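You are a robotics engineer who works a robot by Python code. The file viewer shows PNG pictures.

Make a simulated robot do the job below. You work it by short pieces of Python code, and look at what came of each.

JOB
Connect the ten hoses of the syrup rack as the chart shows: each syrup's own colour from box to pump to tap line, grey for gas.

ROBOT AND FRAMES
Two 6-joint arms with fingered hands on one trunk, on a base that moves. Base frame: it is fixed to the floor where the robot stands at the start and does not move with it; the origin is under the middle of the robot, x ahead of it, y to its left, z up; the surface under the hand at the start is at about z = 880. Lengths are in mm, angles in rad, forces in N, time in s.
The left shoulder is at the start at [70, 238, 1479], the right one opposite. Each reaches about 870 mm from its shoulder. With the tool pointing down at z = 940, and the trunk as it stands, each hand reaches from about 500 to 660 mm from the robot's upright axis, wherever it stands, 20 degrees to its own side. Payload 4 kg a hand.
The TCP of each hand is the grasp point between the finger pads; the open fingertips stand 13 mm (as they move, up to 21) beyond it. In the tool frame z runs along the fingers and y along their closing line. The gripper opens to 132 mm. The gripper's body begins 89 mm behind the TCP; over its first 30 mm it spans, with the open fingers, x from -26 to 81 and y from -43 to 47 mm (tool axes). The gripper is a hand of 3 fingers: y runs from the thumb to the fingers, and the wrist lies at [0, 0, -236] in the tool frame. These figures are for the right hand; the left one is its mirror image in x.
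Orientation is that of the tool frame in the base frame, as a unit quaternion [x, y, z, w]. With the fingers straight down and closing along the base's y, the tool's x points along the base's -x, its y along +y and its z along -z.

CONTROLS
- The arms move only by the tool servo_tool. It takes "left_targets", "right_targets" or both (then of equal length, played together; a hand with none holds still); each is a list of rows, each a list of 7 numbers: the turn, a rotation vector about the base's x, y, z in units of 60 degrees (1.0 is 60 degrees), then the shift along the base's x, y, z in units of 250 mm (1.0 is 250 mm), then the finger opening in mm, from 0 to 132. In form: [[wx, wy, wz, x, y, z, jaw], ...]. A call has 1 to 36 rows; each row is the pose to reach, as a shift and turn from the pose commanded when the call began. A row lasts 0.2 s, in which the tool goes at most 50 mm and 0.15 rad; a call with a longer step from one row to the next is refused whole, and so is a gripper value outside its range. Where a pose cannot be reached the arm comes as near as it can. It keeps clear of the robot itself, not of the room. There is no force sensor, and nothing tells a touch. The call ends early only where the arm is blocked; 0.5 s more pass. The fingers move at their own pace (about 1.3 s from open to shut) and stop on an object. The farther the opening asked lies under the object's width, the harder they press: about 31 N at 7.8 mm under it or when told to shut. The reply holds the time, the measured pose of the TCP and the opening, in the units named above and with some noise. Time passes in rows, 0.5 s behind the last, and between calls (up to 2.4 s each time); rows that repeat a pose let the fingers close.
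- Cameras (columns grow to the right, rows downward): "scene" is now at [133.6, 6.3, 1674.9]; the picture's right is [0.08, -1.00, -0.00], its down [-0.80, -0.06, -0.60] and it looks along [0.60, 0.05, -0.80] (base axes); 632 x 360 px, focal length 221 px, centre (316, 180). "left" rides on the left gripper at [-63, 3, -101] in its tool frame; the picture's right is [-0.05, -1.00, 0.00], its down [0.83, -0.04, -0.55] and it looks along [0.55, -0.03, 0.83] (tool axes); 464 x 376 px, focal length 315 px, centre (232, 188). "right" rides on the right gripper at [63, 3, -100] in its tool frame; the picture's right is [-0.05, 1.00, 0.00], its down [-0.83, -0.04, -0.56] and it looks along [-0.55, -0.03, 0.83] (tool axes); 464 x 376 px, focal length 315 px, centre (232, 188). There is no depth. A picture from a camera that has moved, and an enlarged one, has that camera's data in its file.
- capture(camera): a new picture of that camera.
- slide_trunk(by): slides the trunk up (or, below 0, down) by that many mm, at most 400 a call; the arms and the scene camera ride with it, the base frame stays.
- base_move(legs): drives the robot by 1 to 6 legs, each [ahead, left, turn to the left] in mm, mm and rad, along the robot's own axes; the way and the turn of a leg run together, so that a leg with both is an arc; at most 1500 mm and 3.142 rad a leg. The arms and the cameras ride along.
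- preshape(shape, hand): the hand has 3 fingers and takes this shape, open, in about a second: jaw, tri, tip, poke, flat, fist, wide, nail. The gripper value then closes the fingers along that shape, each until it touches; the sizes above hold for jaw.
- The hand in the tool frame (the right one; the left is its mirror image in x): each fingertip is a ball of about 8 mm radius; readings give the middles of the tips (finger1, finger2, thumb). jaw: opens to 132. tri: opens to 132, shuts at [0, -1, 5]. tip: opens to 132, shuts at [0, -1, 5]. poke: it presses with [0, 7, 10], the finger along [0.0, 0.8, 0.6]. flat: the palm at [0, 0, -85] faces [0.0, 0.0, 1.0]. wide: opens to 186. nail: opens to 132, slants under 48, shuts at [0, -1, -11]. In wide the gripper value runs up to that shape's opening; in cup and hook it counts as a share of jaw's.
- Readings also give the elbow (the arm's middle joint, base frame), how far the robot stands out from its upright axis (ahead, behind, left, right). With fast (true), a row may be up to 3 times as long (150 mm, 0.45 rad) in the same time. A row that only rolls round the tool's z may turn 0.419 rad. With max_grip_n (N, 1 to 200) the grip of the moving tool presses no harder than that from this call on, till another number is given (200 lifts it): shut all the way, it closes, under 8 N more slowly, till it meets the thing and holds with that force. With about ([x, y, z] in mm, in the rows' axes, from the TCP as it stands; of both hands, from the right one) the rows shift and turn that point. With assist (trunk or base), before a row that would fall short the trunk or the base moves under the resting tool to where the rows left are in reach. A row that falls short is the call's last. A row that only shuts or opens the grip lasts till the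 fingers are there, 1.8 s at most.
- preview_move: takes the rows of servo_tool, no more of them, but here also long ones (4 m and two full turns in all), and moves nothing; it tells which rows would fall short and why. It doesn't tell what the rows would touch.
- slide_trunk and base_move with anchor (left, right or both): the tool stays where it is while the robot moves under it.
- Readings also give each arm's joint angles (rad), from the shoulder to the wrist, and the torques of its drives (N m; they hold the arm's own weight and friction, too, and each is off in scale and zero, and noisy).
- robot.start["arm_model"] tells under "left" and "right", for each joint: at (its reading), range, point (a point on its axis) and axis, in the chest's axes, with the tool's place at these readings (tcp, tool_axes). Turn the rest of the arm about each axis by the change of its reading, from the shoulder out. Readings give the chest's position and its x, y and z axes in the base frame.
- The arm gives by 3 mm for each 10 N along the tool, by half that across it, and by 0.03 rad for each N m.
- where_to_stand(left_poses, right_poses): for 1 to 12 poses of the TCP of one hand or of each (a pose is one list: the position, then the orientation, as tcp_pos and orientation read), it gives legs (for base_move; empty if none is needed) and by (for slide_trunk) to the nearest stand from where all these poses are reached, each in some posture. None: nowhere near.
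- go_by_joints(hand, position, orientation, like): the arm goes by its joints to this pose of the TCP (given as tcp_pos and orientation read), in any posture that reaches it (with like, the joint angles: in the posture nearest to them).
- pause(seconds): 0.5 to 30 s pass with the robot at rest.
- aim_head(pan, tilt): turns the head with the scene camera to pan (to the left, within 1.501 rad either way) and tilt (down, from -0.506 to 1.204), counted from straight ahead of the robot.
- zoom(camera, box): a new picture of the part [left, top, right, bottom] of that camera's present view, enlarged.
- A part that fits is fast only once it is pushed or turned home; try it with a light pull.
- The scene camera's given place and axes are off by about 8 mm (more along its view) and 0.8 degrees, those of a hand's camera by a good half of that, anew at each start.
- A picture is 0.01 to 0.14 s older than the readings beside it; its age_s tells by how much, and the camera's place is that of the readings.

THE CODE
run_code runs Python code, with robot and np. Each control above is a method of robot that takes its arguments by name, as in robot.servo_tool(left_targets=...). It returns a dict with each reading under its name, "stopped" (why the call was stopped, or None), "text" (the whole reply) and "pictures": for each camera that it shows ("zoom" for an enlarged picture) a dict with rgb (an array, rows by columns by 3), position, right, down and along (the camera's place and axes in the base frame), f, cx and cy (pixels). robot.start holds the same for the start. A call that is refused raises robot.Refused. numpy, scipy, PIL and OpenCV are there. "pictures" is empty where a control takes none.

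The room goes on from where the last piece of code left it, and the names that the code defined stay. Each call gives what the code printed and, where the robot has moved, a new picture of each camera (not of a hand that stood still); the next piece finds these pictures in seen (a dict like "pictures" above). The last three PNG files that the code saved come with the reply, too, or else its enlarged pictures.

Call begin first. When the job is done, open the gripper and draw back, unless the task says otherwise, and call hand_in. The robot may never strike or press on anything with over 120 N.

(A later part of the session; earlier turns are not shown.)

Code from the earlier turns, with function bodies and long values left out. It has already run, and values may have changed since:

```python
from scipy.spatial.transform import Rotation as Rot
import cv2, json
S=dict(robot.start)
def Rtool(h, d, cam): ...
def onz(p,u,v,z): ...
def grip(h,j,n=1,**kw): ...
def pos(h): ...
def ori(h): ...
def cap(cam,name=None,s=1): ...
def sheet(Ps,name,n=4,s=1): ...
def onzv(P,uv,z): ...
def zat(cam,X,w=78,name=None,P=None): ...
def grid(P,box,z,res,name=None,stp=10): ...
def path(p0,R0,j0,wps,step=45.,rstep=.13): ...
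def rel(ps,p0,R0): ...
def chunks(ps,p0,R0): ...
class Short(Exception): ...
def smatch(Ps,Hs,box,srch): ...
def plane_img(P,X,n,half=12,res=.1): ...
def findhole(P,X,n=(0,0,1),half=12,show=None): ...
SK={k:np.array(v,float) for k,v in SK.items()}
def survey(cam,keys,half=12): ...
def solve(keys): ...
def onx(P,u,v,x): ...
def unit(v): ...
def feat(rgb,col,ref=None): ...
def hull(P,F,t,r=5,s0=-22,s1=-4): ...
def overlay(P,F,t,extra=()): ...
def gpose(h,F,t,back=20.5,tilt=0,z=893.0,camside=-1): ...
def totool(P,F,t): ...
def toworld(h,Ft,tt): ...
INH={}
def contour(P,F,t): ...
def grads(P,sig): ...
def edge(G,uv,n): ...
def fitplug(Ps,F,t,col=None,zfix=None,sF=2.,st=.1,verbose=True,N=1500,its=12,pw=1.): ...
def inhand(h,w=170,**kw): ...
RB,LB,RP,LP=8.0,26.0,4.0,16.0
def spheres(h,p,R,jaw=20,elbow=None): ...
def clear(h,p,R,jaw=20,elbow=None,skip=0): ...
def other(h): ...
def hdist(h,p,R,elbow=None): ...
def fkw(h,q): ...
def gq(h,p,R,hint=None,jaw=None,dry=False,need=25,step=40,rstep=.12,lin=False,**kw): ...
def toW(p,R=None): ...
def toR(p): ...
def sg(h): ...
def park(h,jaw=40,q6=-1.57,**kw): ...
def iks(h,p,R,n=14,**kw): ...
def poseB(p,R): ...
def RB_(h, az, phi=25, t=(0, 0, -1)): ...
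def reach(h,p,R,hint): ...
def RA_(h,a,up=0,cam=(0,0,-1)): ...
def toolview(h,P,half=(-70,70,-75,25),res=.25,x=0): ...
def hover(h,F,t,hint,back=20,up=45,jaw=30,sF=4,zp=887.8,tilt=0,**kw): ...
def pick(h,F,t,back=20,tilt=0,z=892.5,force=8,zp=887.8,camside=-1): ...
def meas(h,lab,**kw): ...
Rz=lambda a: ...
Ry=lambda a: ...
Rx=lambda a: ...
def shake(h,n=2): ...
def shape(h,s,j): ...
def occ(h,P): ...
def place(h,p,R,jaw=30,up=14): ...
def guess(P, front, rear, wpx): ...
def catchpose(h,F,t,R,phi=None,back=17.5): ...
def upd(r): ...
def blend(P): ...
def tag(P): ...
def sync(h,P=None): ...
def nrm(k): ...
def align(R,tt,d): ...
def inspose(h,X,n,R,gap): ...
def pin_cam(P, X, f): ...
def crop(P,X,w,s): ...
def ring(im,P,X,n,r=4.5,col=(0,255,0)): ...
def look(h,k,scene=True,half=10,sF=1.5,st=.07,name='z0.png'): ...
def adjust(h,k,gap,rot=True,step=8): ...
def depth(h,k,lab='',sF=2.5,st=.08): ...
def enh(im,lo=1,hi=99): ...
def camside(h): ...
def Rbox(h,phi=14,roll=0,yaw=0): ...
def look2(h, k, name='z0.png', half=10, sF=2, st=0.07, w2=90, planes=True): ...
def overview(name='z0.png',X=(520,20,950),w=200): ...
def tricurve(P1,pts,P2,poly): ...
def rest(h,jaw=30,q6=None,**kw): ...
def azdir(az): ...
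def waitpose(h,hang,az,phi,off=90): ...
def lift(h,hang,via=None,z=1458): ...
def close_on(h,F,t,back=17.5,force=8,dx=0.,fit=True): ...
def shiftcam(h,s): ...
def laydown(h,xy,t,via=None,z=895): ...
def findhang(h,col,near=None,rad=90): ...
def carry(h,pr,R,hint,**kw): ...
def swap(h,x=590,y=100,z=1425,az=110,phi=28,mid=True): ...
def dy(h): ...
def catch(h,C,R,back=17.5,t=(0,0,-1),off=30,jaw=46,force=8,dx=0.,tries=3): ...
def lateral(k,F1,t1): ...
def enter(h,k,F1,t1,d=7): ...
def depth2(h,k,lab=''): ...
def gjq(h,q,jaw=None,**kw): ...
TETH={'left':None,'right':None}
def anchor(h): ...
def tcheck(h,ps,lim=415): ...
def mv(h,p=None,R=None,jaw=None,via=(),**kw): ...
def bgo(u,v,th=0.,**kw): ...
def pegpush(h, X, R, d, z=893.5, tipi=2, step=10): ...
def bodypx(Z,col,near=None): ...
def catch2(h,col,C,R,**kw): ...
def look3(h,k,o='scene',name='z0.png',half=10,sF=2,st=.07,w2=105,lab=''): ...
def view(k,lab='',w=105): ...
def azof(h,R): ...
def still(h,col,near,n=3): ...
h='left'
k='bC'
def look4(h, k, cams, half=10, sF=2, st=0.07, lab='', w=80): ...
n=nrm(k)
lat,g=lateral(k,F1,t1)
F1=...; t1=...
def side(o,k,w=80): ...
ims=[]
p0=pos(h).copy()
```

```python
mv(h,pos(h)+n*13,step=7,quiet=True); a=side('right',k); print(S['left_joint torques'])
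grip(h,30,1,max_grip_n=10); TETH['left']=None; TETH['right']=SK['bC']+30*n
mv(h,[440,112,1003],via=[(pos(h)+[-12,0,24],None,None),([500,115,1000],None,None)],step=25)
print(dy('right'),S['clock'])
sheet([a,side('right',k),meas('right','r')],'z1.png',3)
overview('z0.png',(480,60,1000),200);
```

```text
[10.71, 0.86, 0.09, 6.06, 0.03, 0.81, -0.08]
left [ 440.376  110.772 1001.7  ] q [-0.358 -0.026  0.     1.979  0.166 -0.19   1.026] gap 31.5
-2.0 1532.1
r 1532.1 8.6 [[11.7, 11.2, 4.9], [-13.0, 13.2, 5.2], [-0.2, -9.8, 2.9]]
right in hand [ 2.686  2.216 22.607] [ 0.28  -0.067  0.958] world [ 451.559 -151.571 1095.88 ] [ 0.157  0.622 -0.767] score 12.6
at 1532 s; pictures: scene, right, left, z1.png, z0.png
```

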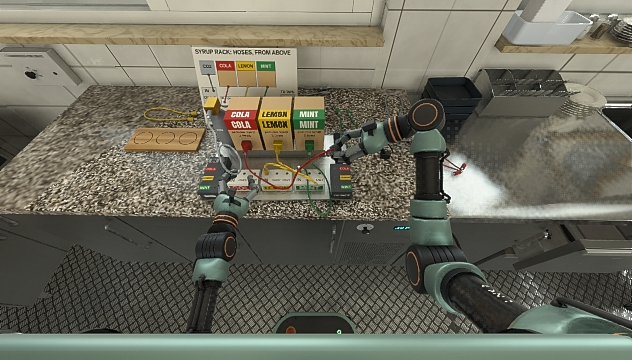

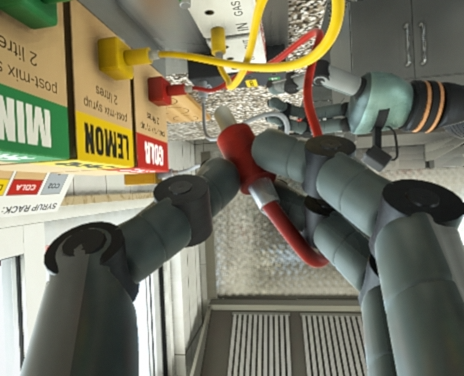

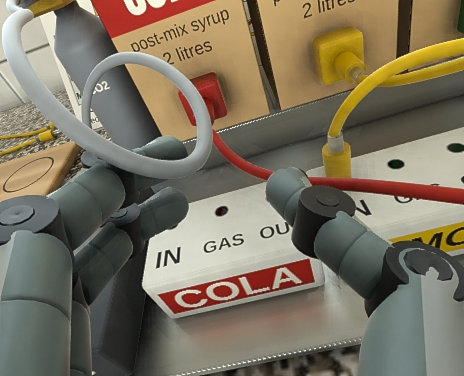

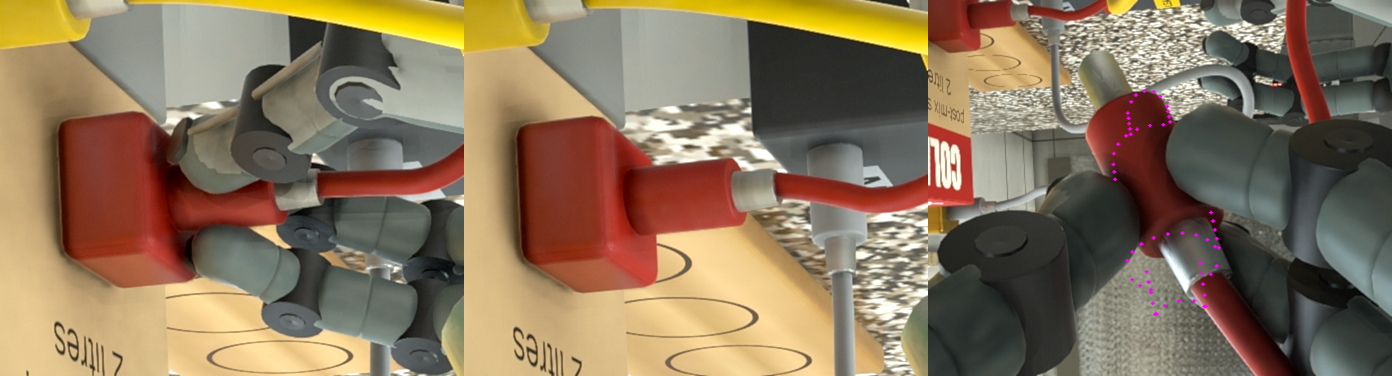

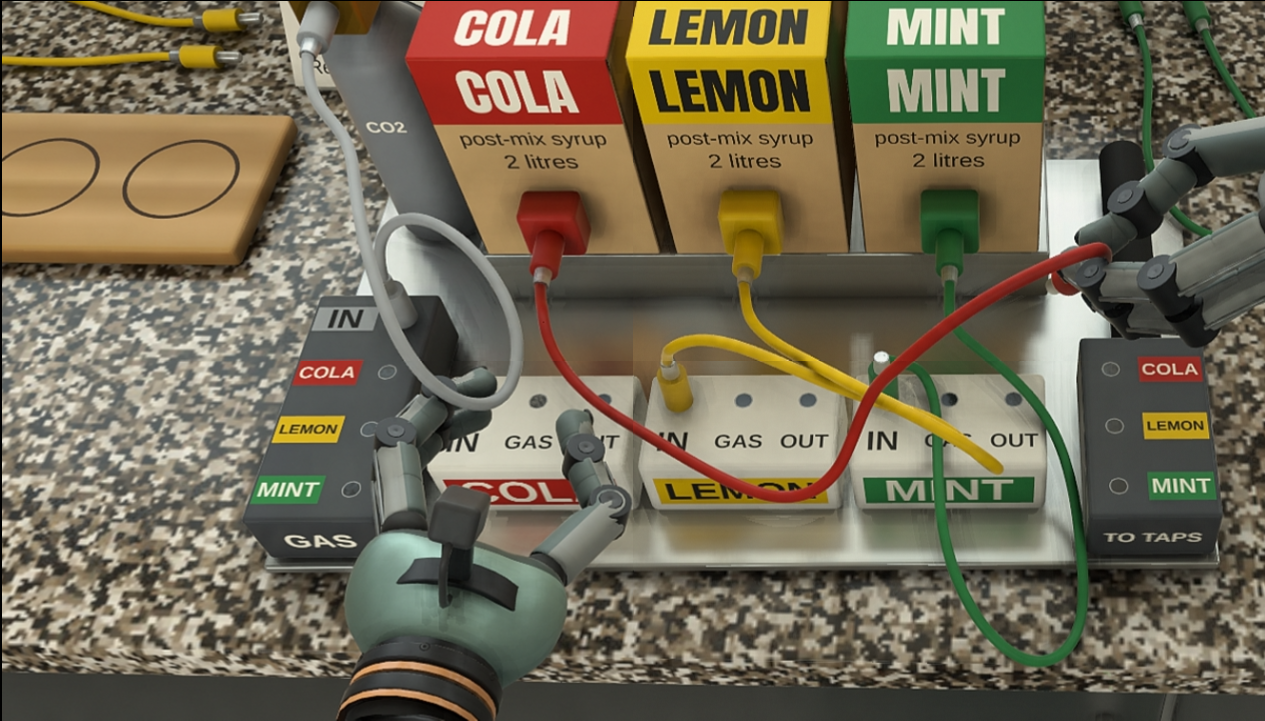

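```python
mv('left',[385,135,1110],Rbox('left',15),via=[([392,112,1002],None,None)],step=35,quiet=True)
bgo(-95,130,0)
h='right';k='Cin'
def refit(h,priors=None,w=200):
    P=sync(h); F0,t0=toworld(h,*INH[h]); Z=occ(h,zat(h,F0-10*t0,w,P=P)); best=None
    G=INH[h][0]-19*INH[h][1]
    for dt in priors or [(0,0),(.2,0),(-.2,0),(0,-.25),(0,.2),(-sg(h)*.2,-.25)]:
        tt=unit(INH[h][1]+np.r_[dt,0]); F,t=toworld(h,G+19*tt,tt)
        a,b=fitplug([Z],F,t,sF=2.5,st=.13,N=1000,its=9,verbose=False)
        if best is None or fitplug.score>best[0]: best=(fitplug.score,a,b)
    a,b=fitplug([Z],best[1],best[2],sF=1.5,st=.08,verbose=False); INH[h]=totool(P,a,b)
    print(h,'refit',INH[h][0],INH[h][1],'world t',b,'score',round(fitplug.score,1),'dy',round(dy(h),1),S[h+'_finger_gap'],S['clock']); return overlay(Z,a,b)
sheet([refit(h)],'z1.png',1); print(pos(h))
overview('z0.png',(480,100,1020),200);
```

```text
base [-96.111 132.689  -0.001] 
right refit [ 9.392 -2.937 24.552] [ 0.438 -0.345  0.83 ] world t [ 0.406  0.393 -0.825] score 28.7 dy -2.0 8.7 1536.5
[ 451.029   77.706 1110.723]
at 1537 s; pictures: scene, right, left, z1.png, z0.png
```

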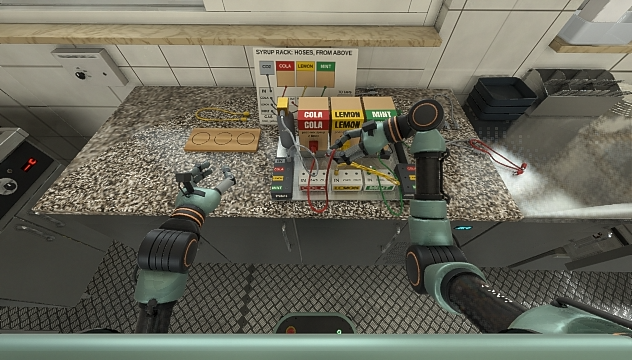

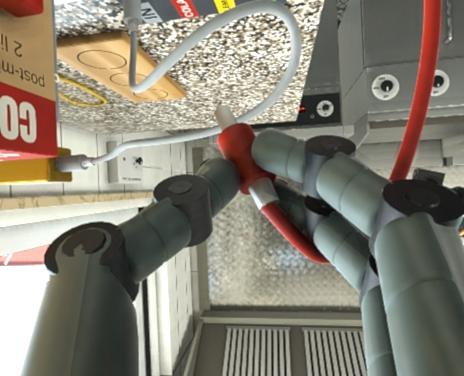

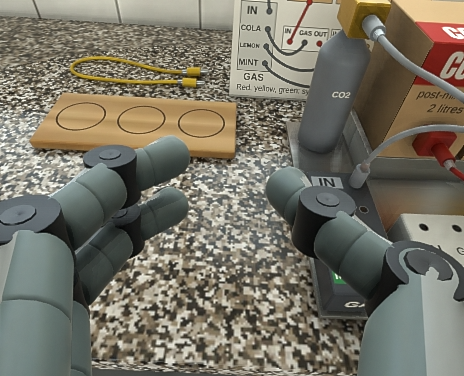

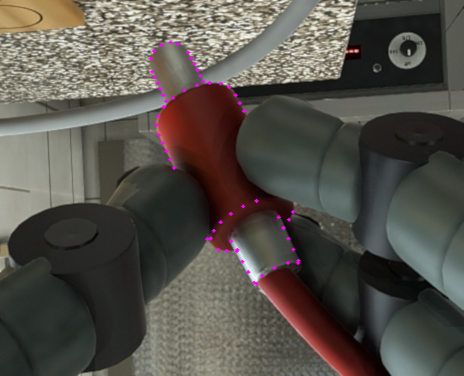

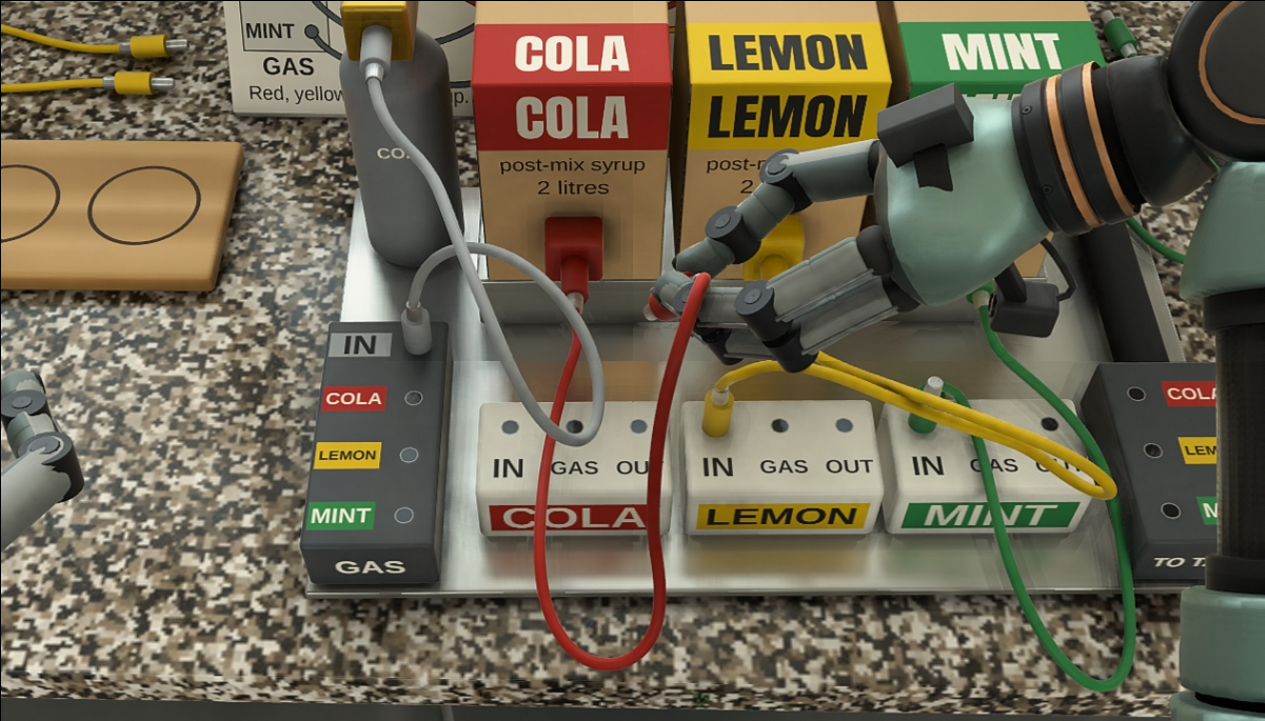

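```python
R=align(ori(h),INH[h][1],[0,0,-1]); print(azof(h,R)); R=Rot.from_euler('z',-95-azof(h,R),degrees=True)*R
pf,R=inspose(h,SK[k],nrm(k),R,45); print(pf,clear(h,pf-[0,0,61],R,8))
p1=np.array([450,75,pf[2]])
mv(h,p1,R,step=20,rstep=.1)
bgo(-60,255,0,anchor='right')
Ro=Rtool('left',[.3,-.95,-.1],[0,0,1])
gq('left',[420,370,1020],Ro,hint=[.1,.3,0,1.7,1.3,-1.3,.3],jaw=70,lin=True,quiet=True)
mv(h,pf,R,via=[([480,125,pf[2]],R,None)],step=15)
sheet([refit(h,[(0,0),(.15,0),(-.15,0)]),cap('left')['rgb']],'z1.png',2)
overview('z0.png',(480,150,1000),160);
```

```text
-70.0175619949643
[ 504.76   162.577 1020.213] (9.8, 'pumps', 8)
right [ 450.278   75.263 1021.6  ] q [ 0.478 -0.147  0.     1.593  0.489 -1.937 -2.112] gap 8.7
base [-60.981 254.776   0.002] 
right [ 505.766  161.926 1017.5  ] q [ 0.529 -0.03   0.     1.511  0.599 -1.906 -2.135] gap 8.6
right refit [ 8.613 -3.146 26.512] [ 0.459 -0.342  0.82 ] world t [-0.013 -0.019 -1.   ] score 29.2 dy -2.0 8.6 1548.4
at 1548 s; pictures: scene, right, left, z1.png, z0.png
```

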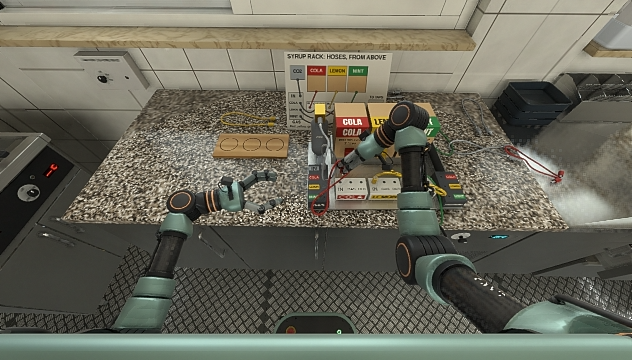

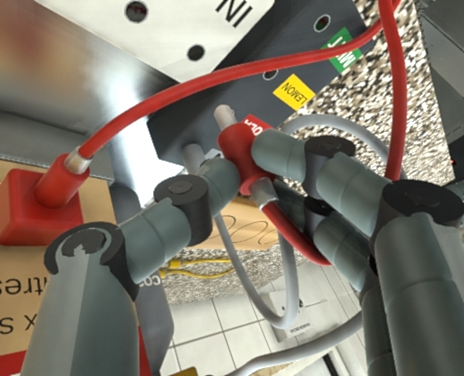

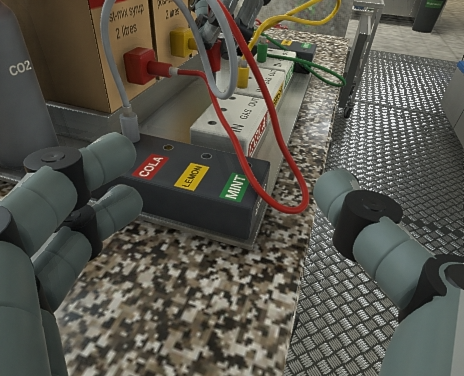

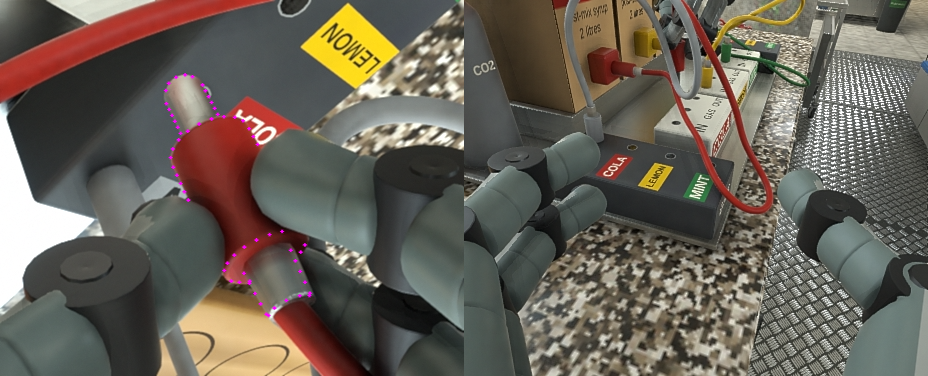

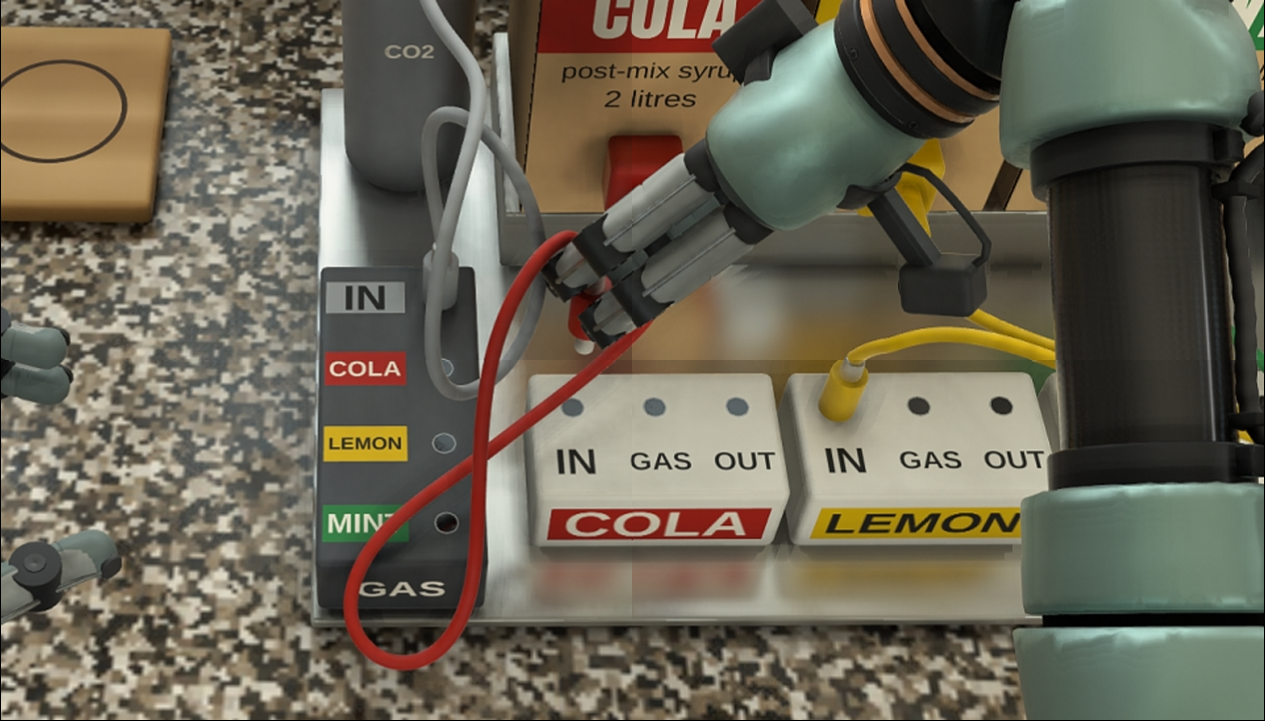

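```python
pf,R=inspose(h,SK[k],nrm(k),ori(h),9)
o=np.array([-14,-24,0])
mv(h,pf,R,via=[(pos(h)+o,R,None),(pf+o,R,None)],step=12)
F1,t1=look3(h,k,o='left',w2=80); print(dy(h),S['clock'])
```

```text
right [502.166 161.005 985.6  ] q [ 0.478 -0.016  0.     1.48   0.611 -1.827 -2.187] gap 8.6
 hole (array([0.773, 2.314, 0.   ]), np.float64(4.43), 72) 
 hole (array([ 1.892, -0.44 ,  0.   ]), np.float64(3.88), 34) 
 right in hand [ 9.824 -2.688 24.056] [ 0.432 -0.327  0.841] score 47.1 | tip-hole [-2.207 -2.156  9.846] tilt [0.004 0.035 0.001]
-0.3000000000000007 1551.1
at 1554 s; pictures: scene, right, z0.png
```

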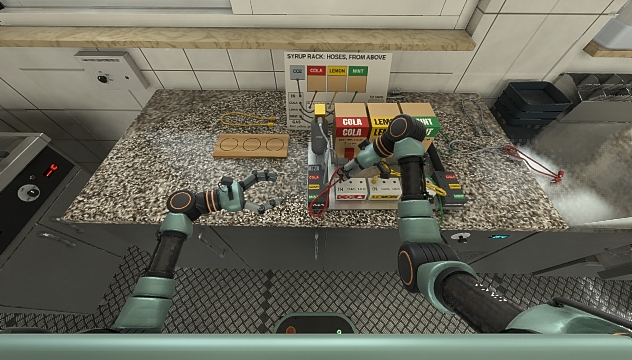

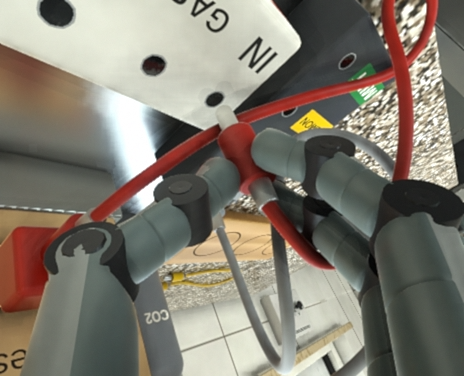

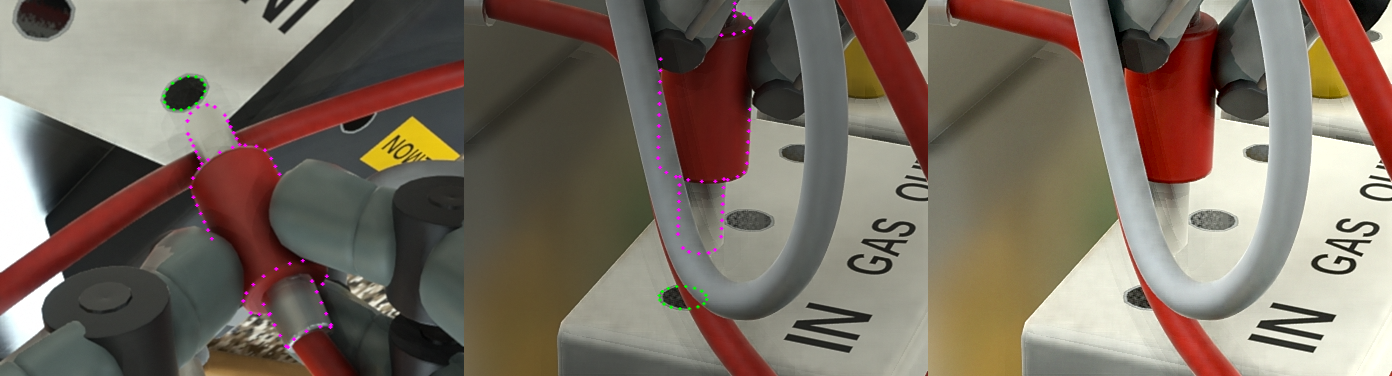

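```python
adjust(h,k,4,rot=False)
F1,t1=look3(h,k,o='left',w2=80); lat,g=lateral(k,F1,t1)
Zs=crop(zat('scene',SK[k],105),SK[k]+[0,0,10],80,5)
sheet(look.ims[:2]+[enh(Zs['rgb'])],'z0.png',3)
```

```text
hole (array([1.43 , 2.073, 0.   ]), np.float64(4.5), 57) 
 hole (array([-2.173, -1.794,  0.   ]), np.float64(3.65), 20) NOT USED
 right in hand [ 9.76  -2.831 24.802] [ 0.454 -0.339  0.824] score 45.4 | tip-hole [-0.064 -0.147  3.132] tilt [-0.001  0.005  0.   ]
at 1559 s; pictures: scene, right, z0.png
```

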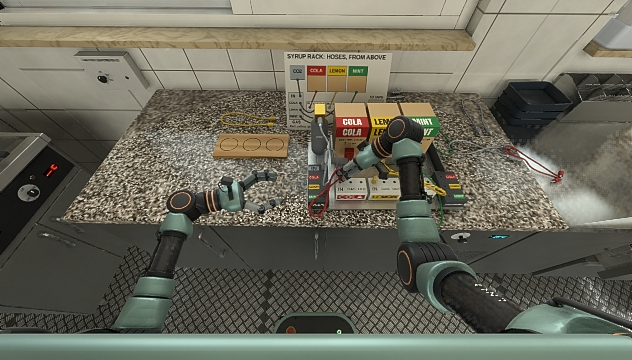

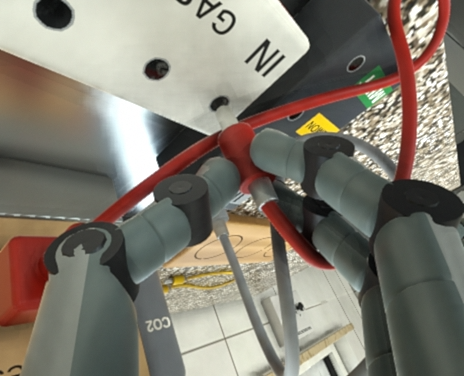

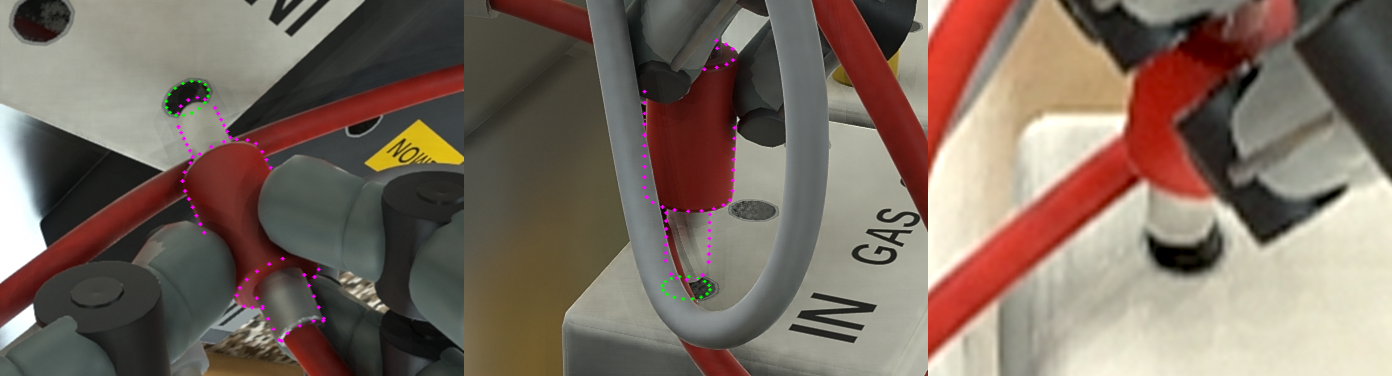

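```python
Zs['position']=Zs['position']+pin_cam(Zs,SK[k],dict(X=onz(Zs,1185-928,243,933.7)))[1]
T=tricurve(Zs,[(12,325),(60,287),(112,245),(160,208),(197,180)],look.Q[0],[(0,275),(100,215),(180,168),(240,135),(350,100),(464,75)])
print(T-SK[k])
```

```text
(12, 325) [489.65  197.333 935.262] 0.03
(60, 287) [494.008 191.805 936.399] 0.01
(112, 245) [499.046 185.773 937.449] 0.04
(160, 208) [502.622 180.303 939.548] 0.01
(197, 180) [504.991 176.151 941.716] 0.01
[[-12.15   28.433   1.562]
 [ -7.792  22.905   2.699]
 [ -2.754  16.873   3.749]
 [  0.822  11.403   5.848]
 [  3.191   7.251   8.016]]
at 1559 s; pictures: none, as the robot has not moved
```

```python
R=Rot.from_euler('z',-25,degrees=True)*ori(h)
pf,R=inspose(h,SK[k]-look.eh,nrm(k),R,4)
mv(h,pf,R,via=[(pf+[15,12,0],R,None)],step=8,rstep=.08)
F1,t1=look3(h,k,o='scene',half=7); lat,g=lateral(k,F1,t1); print(dy(h))
```

```text
right [500.505 162.599 981.3  ] q [ 0.307 -0.091  0.     1.719  0.421 -1.674 -1.824] gap 8.7
 hole (array([0.727, 1.108, 0.   ]), np.float64(4.5), 69) 
 hole (array([ 1.064, -1.917,  0.   ]), np.float64(4.32), 48) 
 right in hand [ 8.747 -2.396 25.018] [ 0.421 -0.323  0.847] score 27.9 | tip-hole [0.512 1.29  5.495] tilt [0.028 0.034 0.001]
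-1.3000000000000007
at 1561 s; pictures: scene, right, z0.png
```

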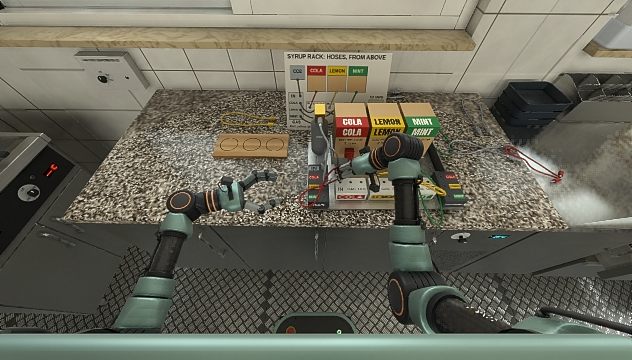

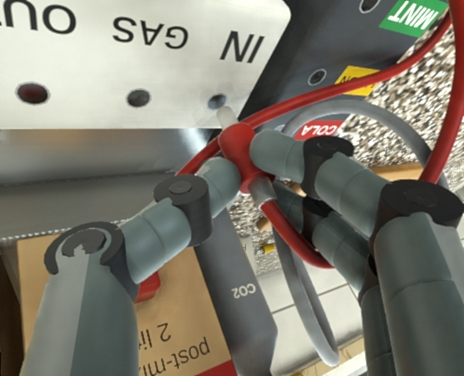

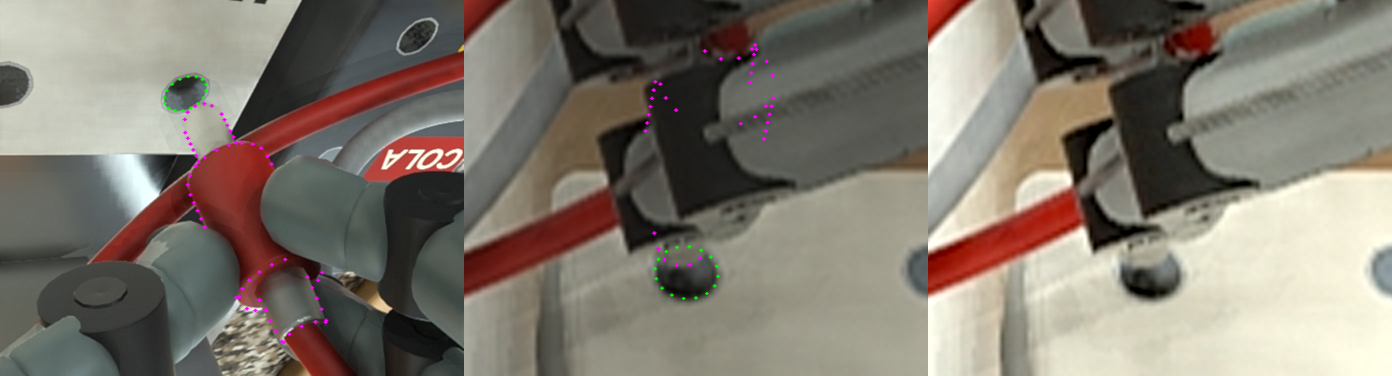

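```python
T=tricurve(look.Q[1],[(10,268),(80,238),(140,212)],look.Q[0],[(95,260),(140,218),(185,185),(240,140),(300,112),(380,85),(464,62)])
print(T-SK[k])
Zl=zat('left',SK[k]+[0,0,15],110); sheet([enh(Zl['rgb']),cap('left')['rgb']],'z0.png',2)
```

```text
(10, 268) [500.065 199.397 937.496] 0.02
(80, 238) [504.022 189.419 939.129] 0.04
(140, 212) [507.181 180.883 941.115] 0.02
[[-1.735 30.497  3.796]
 [ 2.222 20.519  5.429]
 [ 5.381 11.983  7.415]]
at 1561 s; pictures: z0.png
```

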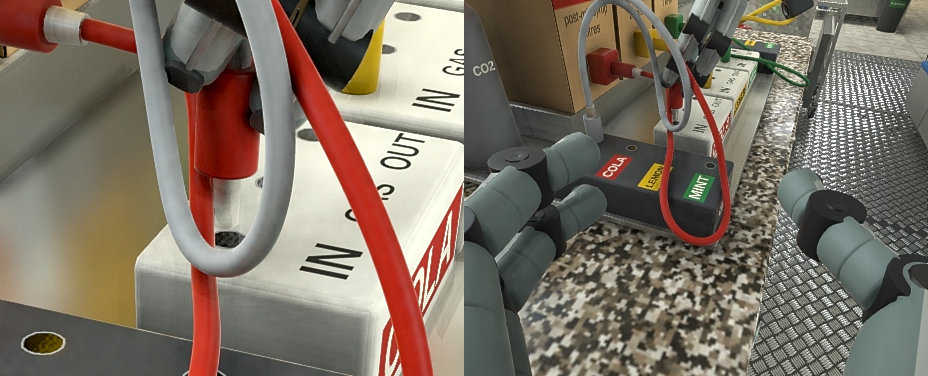

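```python
R=Rot.from_euler('z',-12,degrees=True)*align(ori(h),INH[h][1],[0,0,-1])
pf,R=inspose(h,SK[k]-look.eh,nrm(k),R,4)
mv(h,pf,R,via=[(pf+[17,6,0],R,None)],step=8,rstep=.08)
F1,t1=look3(h,k,o='left',half=7,w2=80); lat,g=lateral(k,F1,t1); print(dy(h),S['clock'])
```

```text
right [500.686 164.293 979.6  ] q [ 0.262 -0.182  0.     1.784  0.22  -1.648 -1.669] gap 8.6
 hole (array([2.31 , 1.952, 0.   ]), np.float64(4.5), 55) 
 hole (array([ 0.667, -1.161,  0.   ]), np.float64(4.82), 26) 
 right in hand [ 8.351 -2.374 26.233] [ 0.442 -0.309  0.842] score 46.6 | tip-hole [1.245 0.936 2.224] tilt [-0.023  0.006  0.   ]
-1.3000000000000007 1563.0
at 1563 s; pictures: scene, right, z0.png
```

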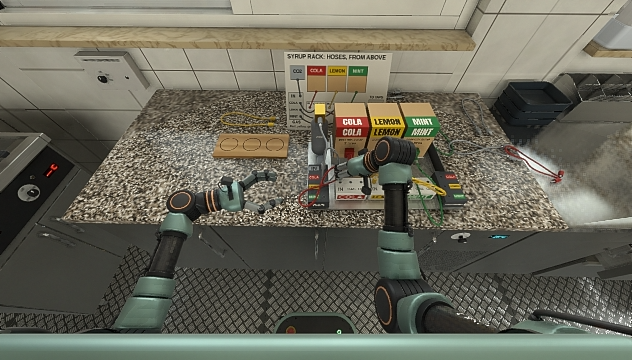

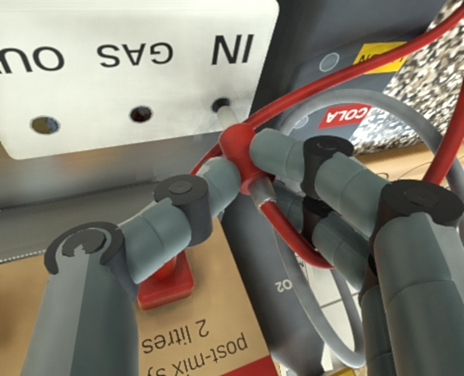

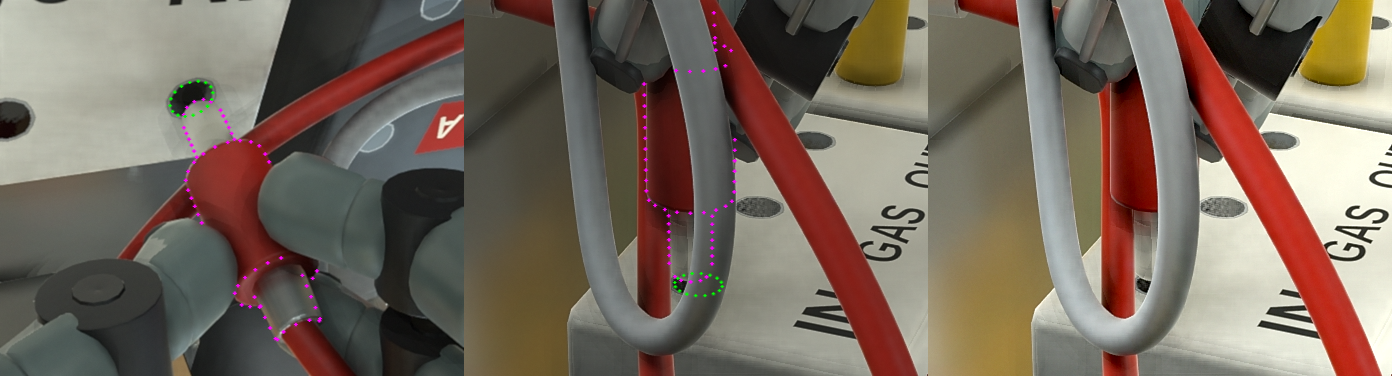

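```python
enter(h,k,F1,t1,5)
a=zat(h,SK[k]+[0,0,15],200)['rgb']
Pl=cap('left'); Ps=overview('z1.png',(480,240,960),130)
sheet([a,Pl['rgb']],'z0.png',2); print(dy(h),S['right_joint torques'])
```

```text
-0.5999999999999996 [9.14, -2.98, 0.45, 5.15, 0.16, 0.21, -0.03]
at 1564 s; pictures: scene, right, z1.png, z0.png
```

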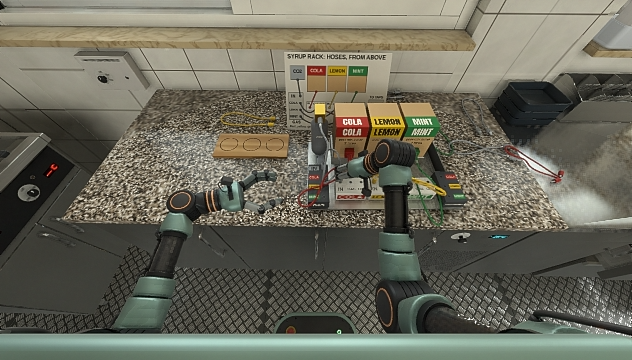

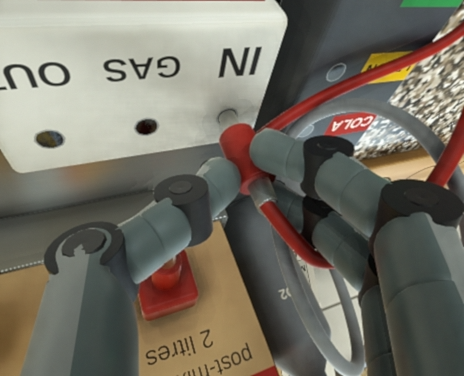

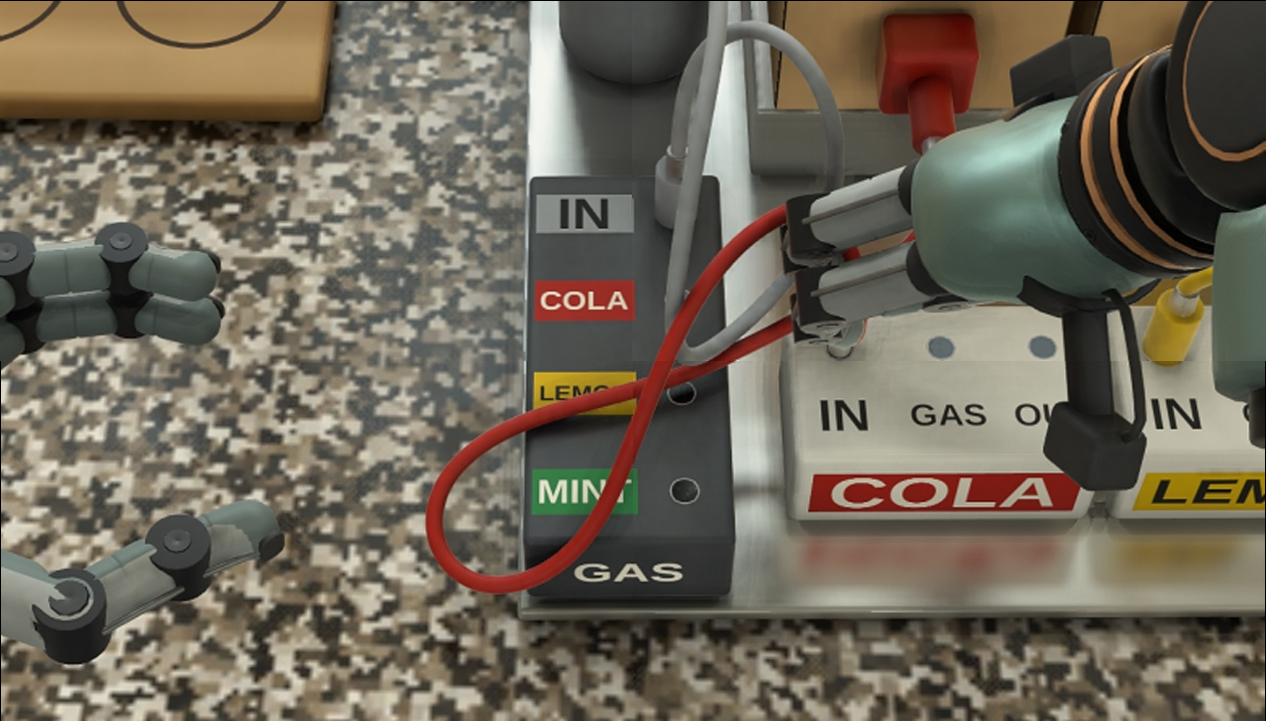

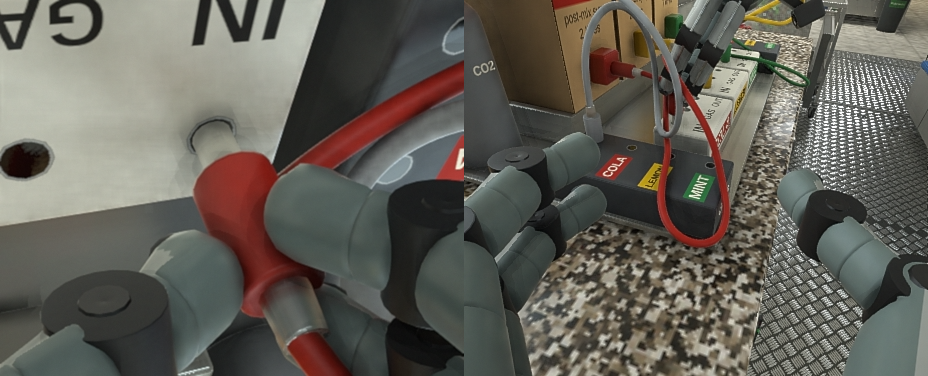

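```python
T=tricurve(Ps,[(640,388),(530,420),(460,462),(433,520)],Pl,[(202,140),(202,160),(203,205),(212,230),(235,243)])
T=tricurve(Ps,[(470,578),(540,575),(600,510),(640,430)],Pl,[(235,243),(255,235),(262,205),(255,165),(238,120),(215,90)])
```

```text
(640, 388) [485.438 237.497 934.937] 0.05
(530, 420) [469.641 275.302 939.139] 0.04
(460, 462) [457.417 299.248 931.716] 0.01
(433, 520) [440.578 308.394 921.508] 0.07
(470, 578) [422.496 295.537 913.394] 0.01
(540, 575) [420.038 271.48  920.008] 0.03
(600, 510) [431.398 251.116 943.823] 0.06
(640, 430) [447.839 237.929 967.305] 0.04
at 1564 s; pictures: none, as the robot has not moved
```

```python
Rl=Rtool('left',[0,-.7,-.7],[0,-.7,.7]); tip=np.array(S['left_fingertips'][2],float)
X=np.array([441,296,921.]); pl=X-Rl.apply(tip); print(pl,clear('left',pl,Rl,70),clear('left',pl+[60,5,0],Rl,70))
mv('left',pl+[0,5,45],Rl,step=30,quiet=True); a=cap('left')['rgb']
mv('left',pl,Rl,step=12,quiet=True); b=cap('left')['rgb']
mv('left',pl+[65,8,4],Rl,step=12,quiet=True); c=zat(h,SK[k]+[0,0,15],200)['rgb']
sheet([a,b,c],'z0.png',3); Ps=overview('z1.png',(500,220,960),130)
```

```text
[485.3   298.828 924.253] (0.8, 'gas', 0) (6.2, 'gas', 0)
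at 1569 s; pictures: scene, left, z0.png, z1.png
```

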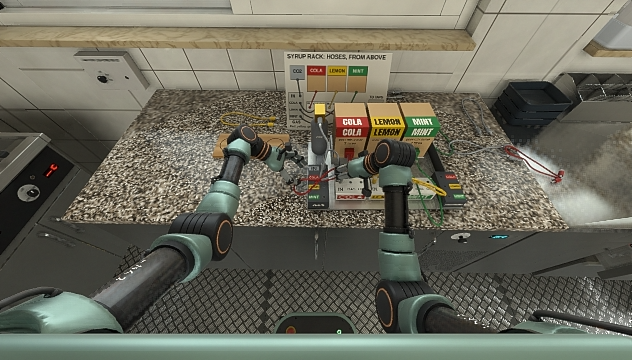

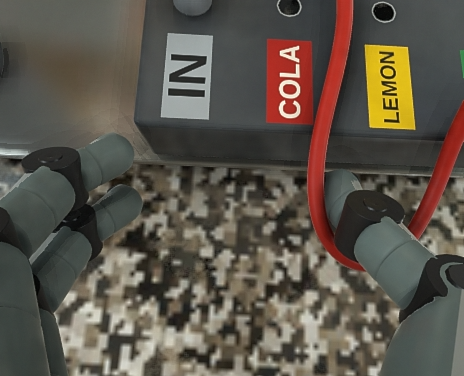

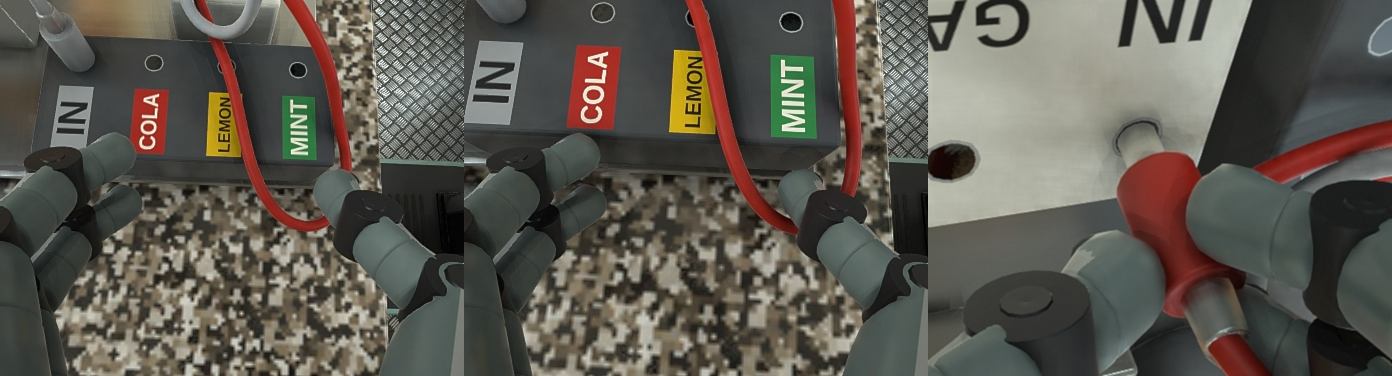

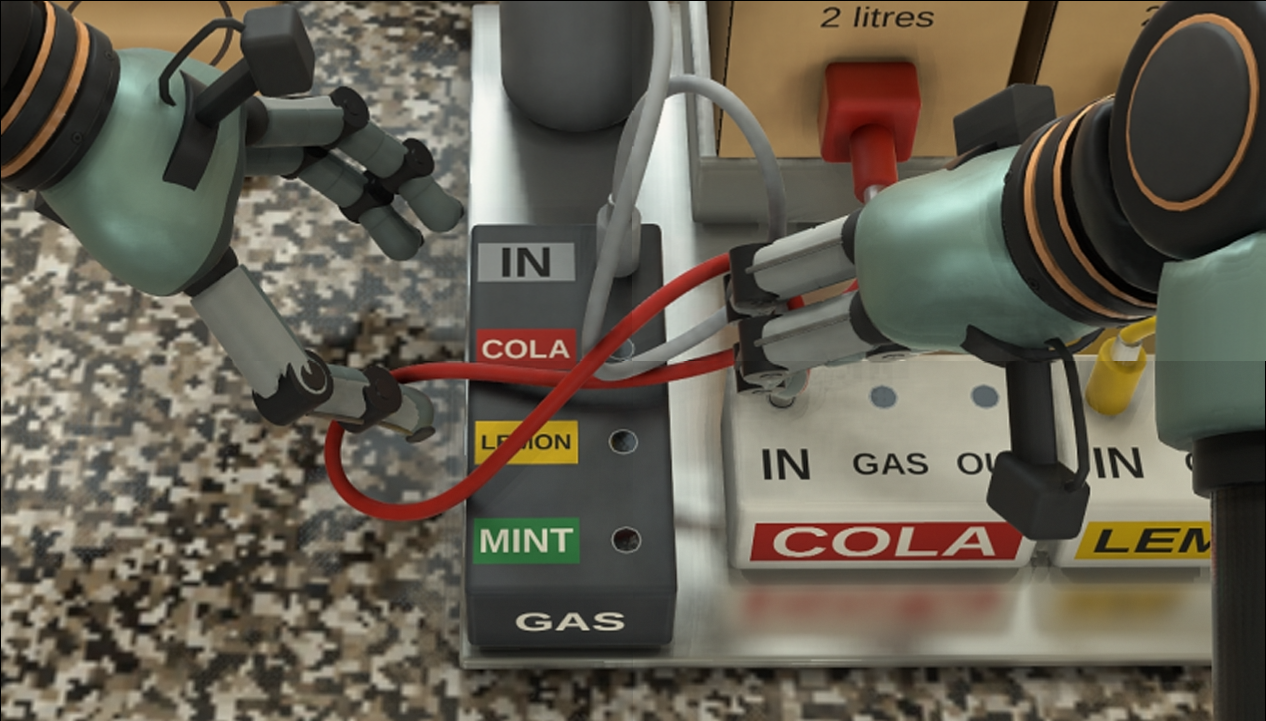

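```python
mv('left',pos('left')+[28,0,3],step=12,quiet=True)
n=nrm(k); ims=[]; p0=pos(h).copy(); look.eh=look.es[0]
mv(h,pos(h)-n*6,step=3,quiet=True); ims.append(depth(h,k,'6')); print(dy(h),S['right_joint torques'])
grip(h,0,1,max_grip_n=16)
for d in (5,4):
    mv(h,pos(h)-n*d,step=3,quiet=True); ims.append(depth(h,k,str(d))); print(dy(h),S['right_joint torques'])
sheet(ims,'z0.png',3)
```

```text
6 front face above socket 6.9 lateral [ 0.978 -0.674  0.   ] tilt [-0.02   0.007  0.   ] in hand [ 8.101 -1.87  26.018] score 24.7 8.8 [[12.0, 11.5, 4.4], [-12.7, 11.5, 4.5], [-0.2, -9.8, 2.9]] tcp [501.181 161.656 968.122]
0.0 [8.42, -1.48, 0.43, 4.95, 0.03, 0.21, 0.0]
5 front face above socket 5.1 lateral [-0.243  0.414  0.   ] tilt [-0.012 -0.005  0.   ] in hand [ 7.936 -1.577 25.783] score 21.2 7.9 [[11.7, 11.5, 5.3], [-12.7, 11.5, 4.5], [0.3, -7.9, 1.7]] tcp [499.89  162.522 966.   ]
0.0 [6.24, -0.61, 0.46, 3.28, -0.55, -0.21, -0.04]
4 front face above socket 4.4 lateral [0.069 0.541 0.   ] tilt [-0.019 -0.016  0.   ] in hand [ 8.002 -1.557 25.569] score 21.9 8.5 [[11.7, 11.5, 5.3], [-12.7, 11.5, 4.5], [0.3, -7.9, 1.7]] tcp [500.236 162.622 965.097]
0.0 [4.76, -1.28, 0.45, 1.94, -0.78, -0.42, -0.06]
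at 1573 s; pictures: scene, right, left, z0.png
```

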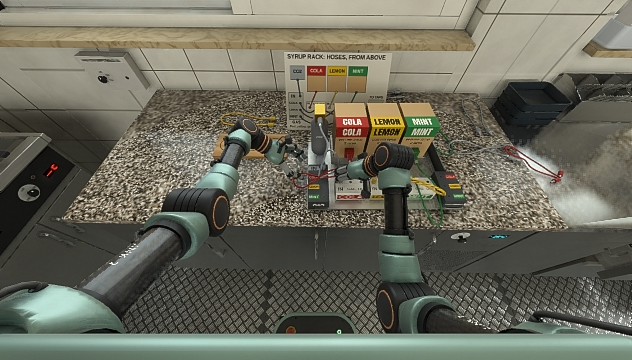

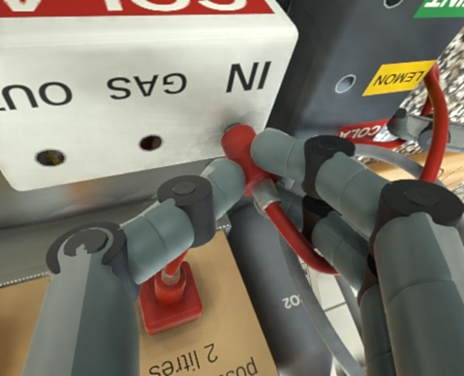

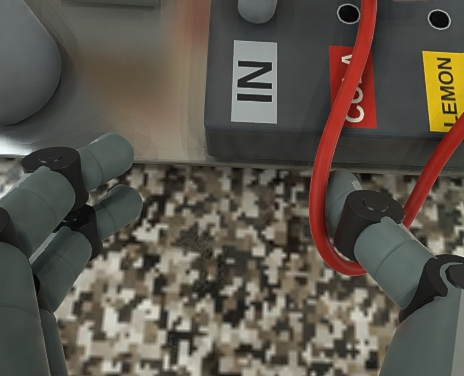

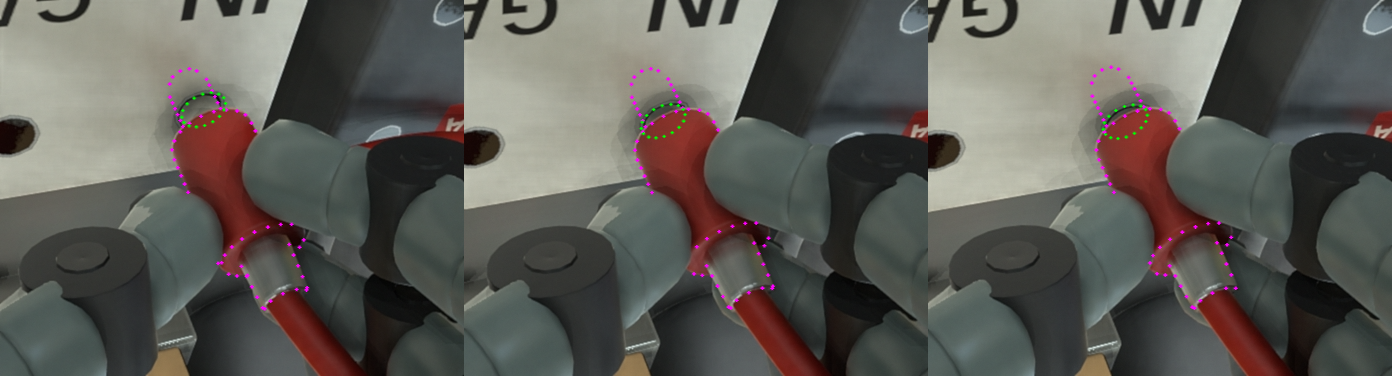

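```python
ims=[]
for d in (4,4,3):
    mv(h,pos(h)-n*d,step=3,quiet=True); ims.append(depth(h,k,str(d))); print(dy(h),S['right_joint torques'])
sheet(ims,'z0.png',3)
```

```text
4 front face above socket -1.7 lateral [0.534 0.302 0.   ] tilt [-0.038 -0.024  0.001] in hand [ 7.954 -1.498 26.1  ] score 20.7 8.6 [[11.7, 11.5, 5.3], [-12.7, 11.5, 4.5], [0.3, -7.9, 1.7]] tcp [500.496 162.136 959.365]
0.0 [4.7, -1.42, 0.47, 2.14, -0.77, -0.42, -0.06]
4 front face above socket -1.2 lateral [-0.046 -0.413  0.   ] tilt [-0.028 -0.02   0.001] in hand [ 8.023 -1.341 25.492] score 20.9 8.8 [[11.7, 11.5, 5.3], [-12.7, 11.5, 4.5], [0.3, -7.9, 1.7]] tcp [500.146 161.491 959.311]
0.0 [2.17, 0.0, 0.44, -0.58, -1.11, -0.73, -0.09]
3 front face above socket -0.7 lateral [ 0.313 -0.008  0.   ] tilt [-0.037 -0.019  0.001] in hand [ 8.069 -0.924 24.966] score 17.8 9.5 [[11.7, 11.5, 5.3], [-12.1, 11.3, 4.1], [0.2, -6.8, 0.8]] tcp [500.76  161.628 959.2  ]
0.1999999999999993 [1.25, 0.69, 0.45, -2.21, -1.57, -1.0, -0.04]
at 1575 s; pictures: scene, right, z0.png
```

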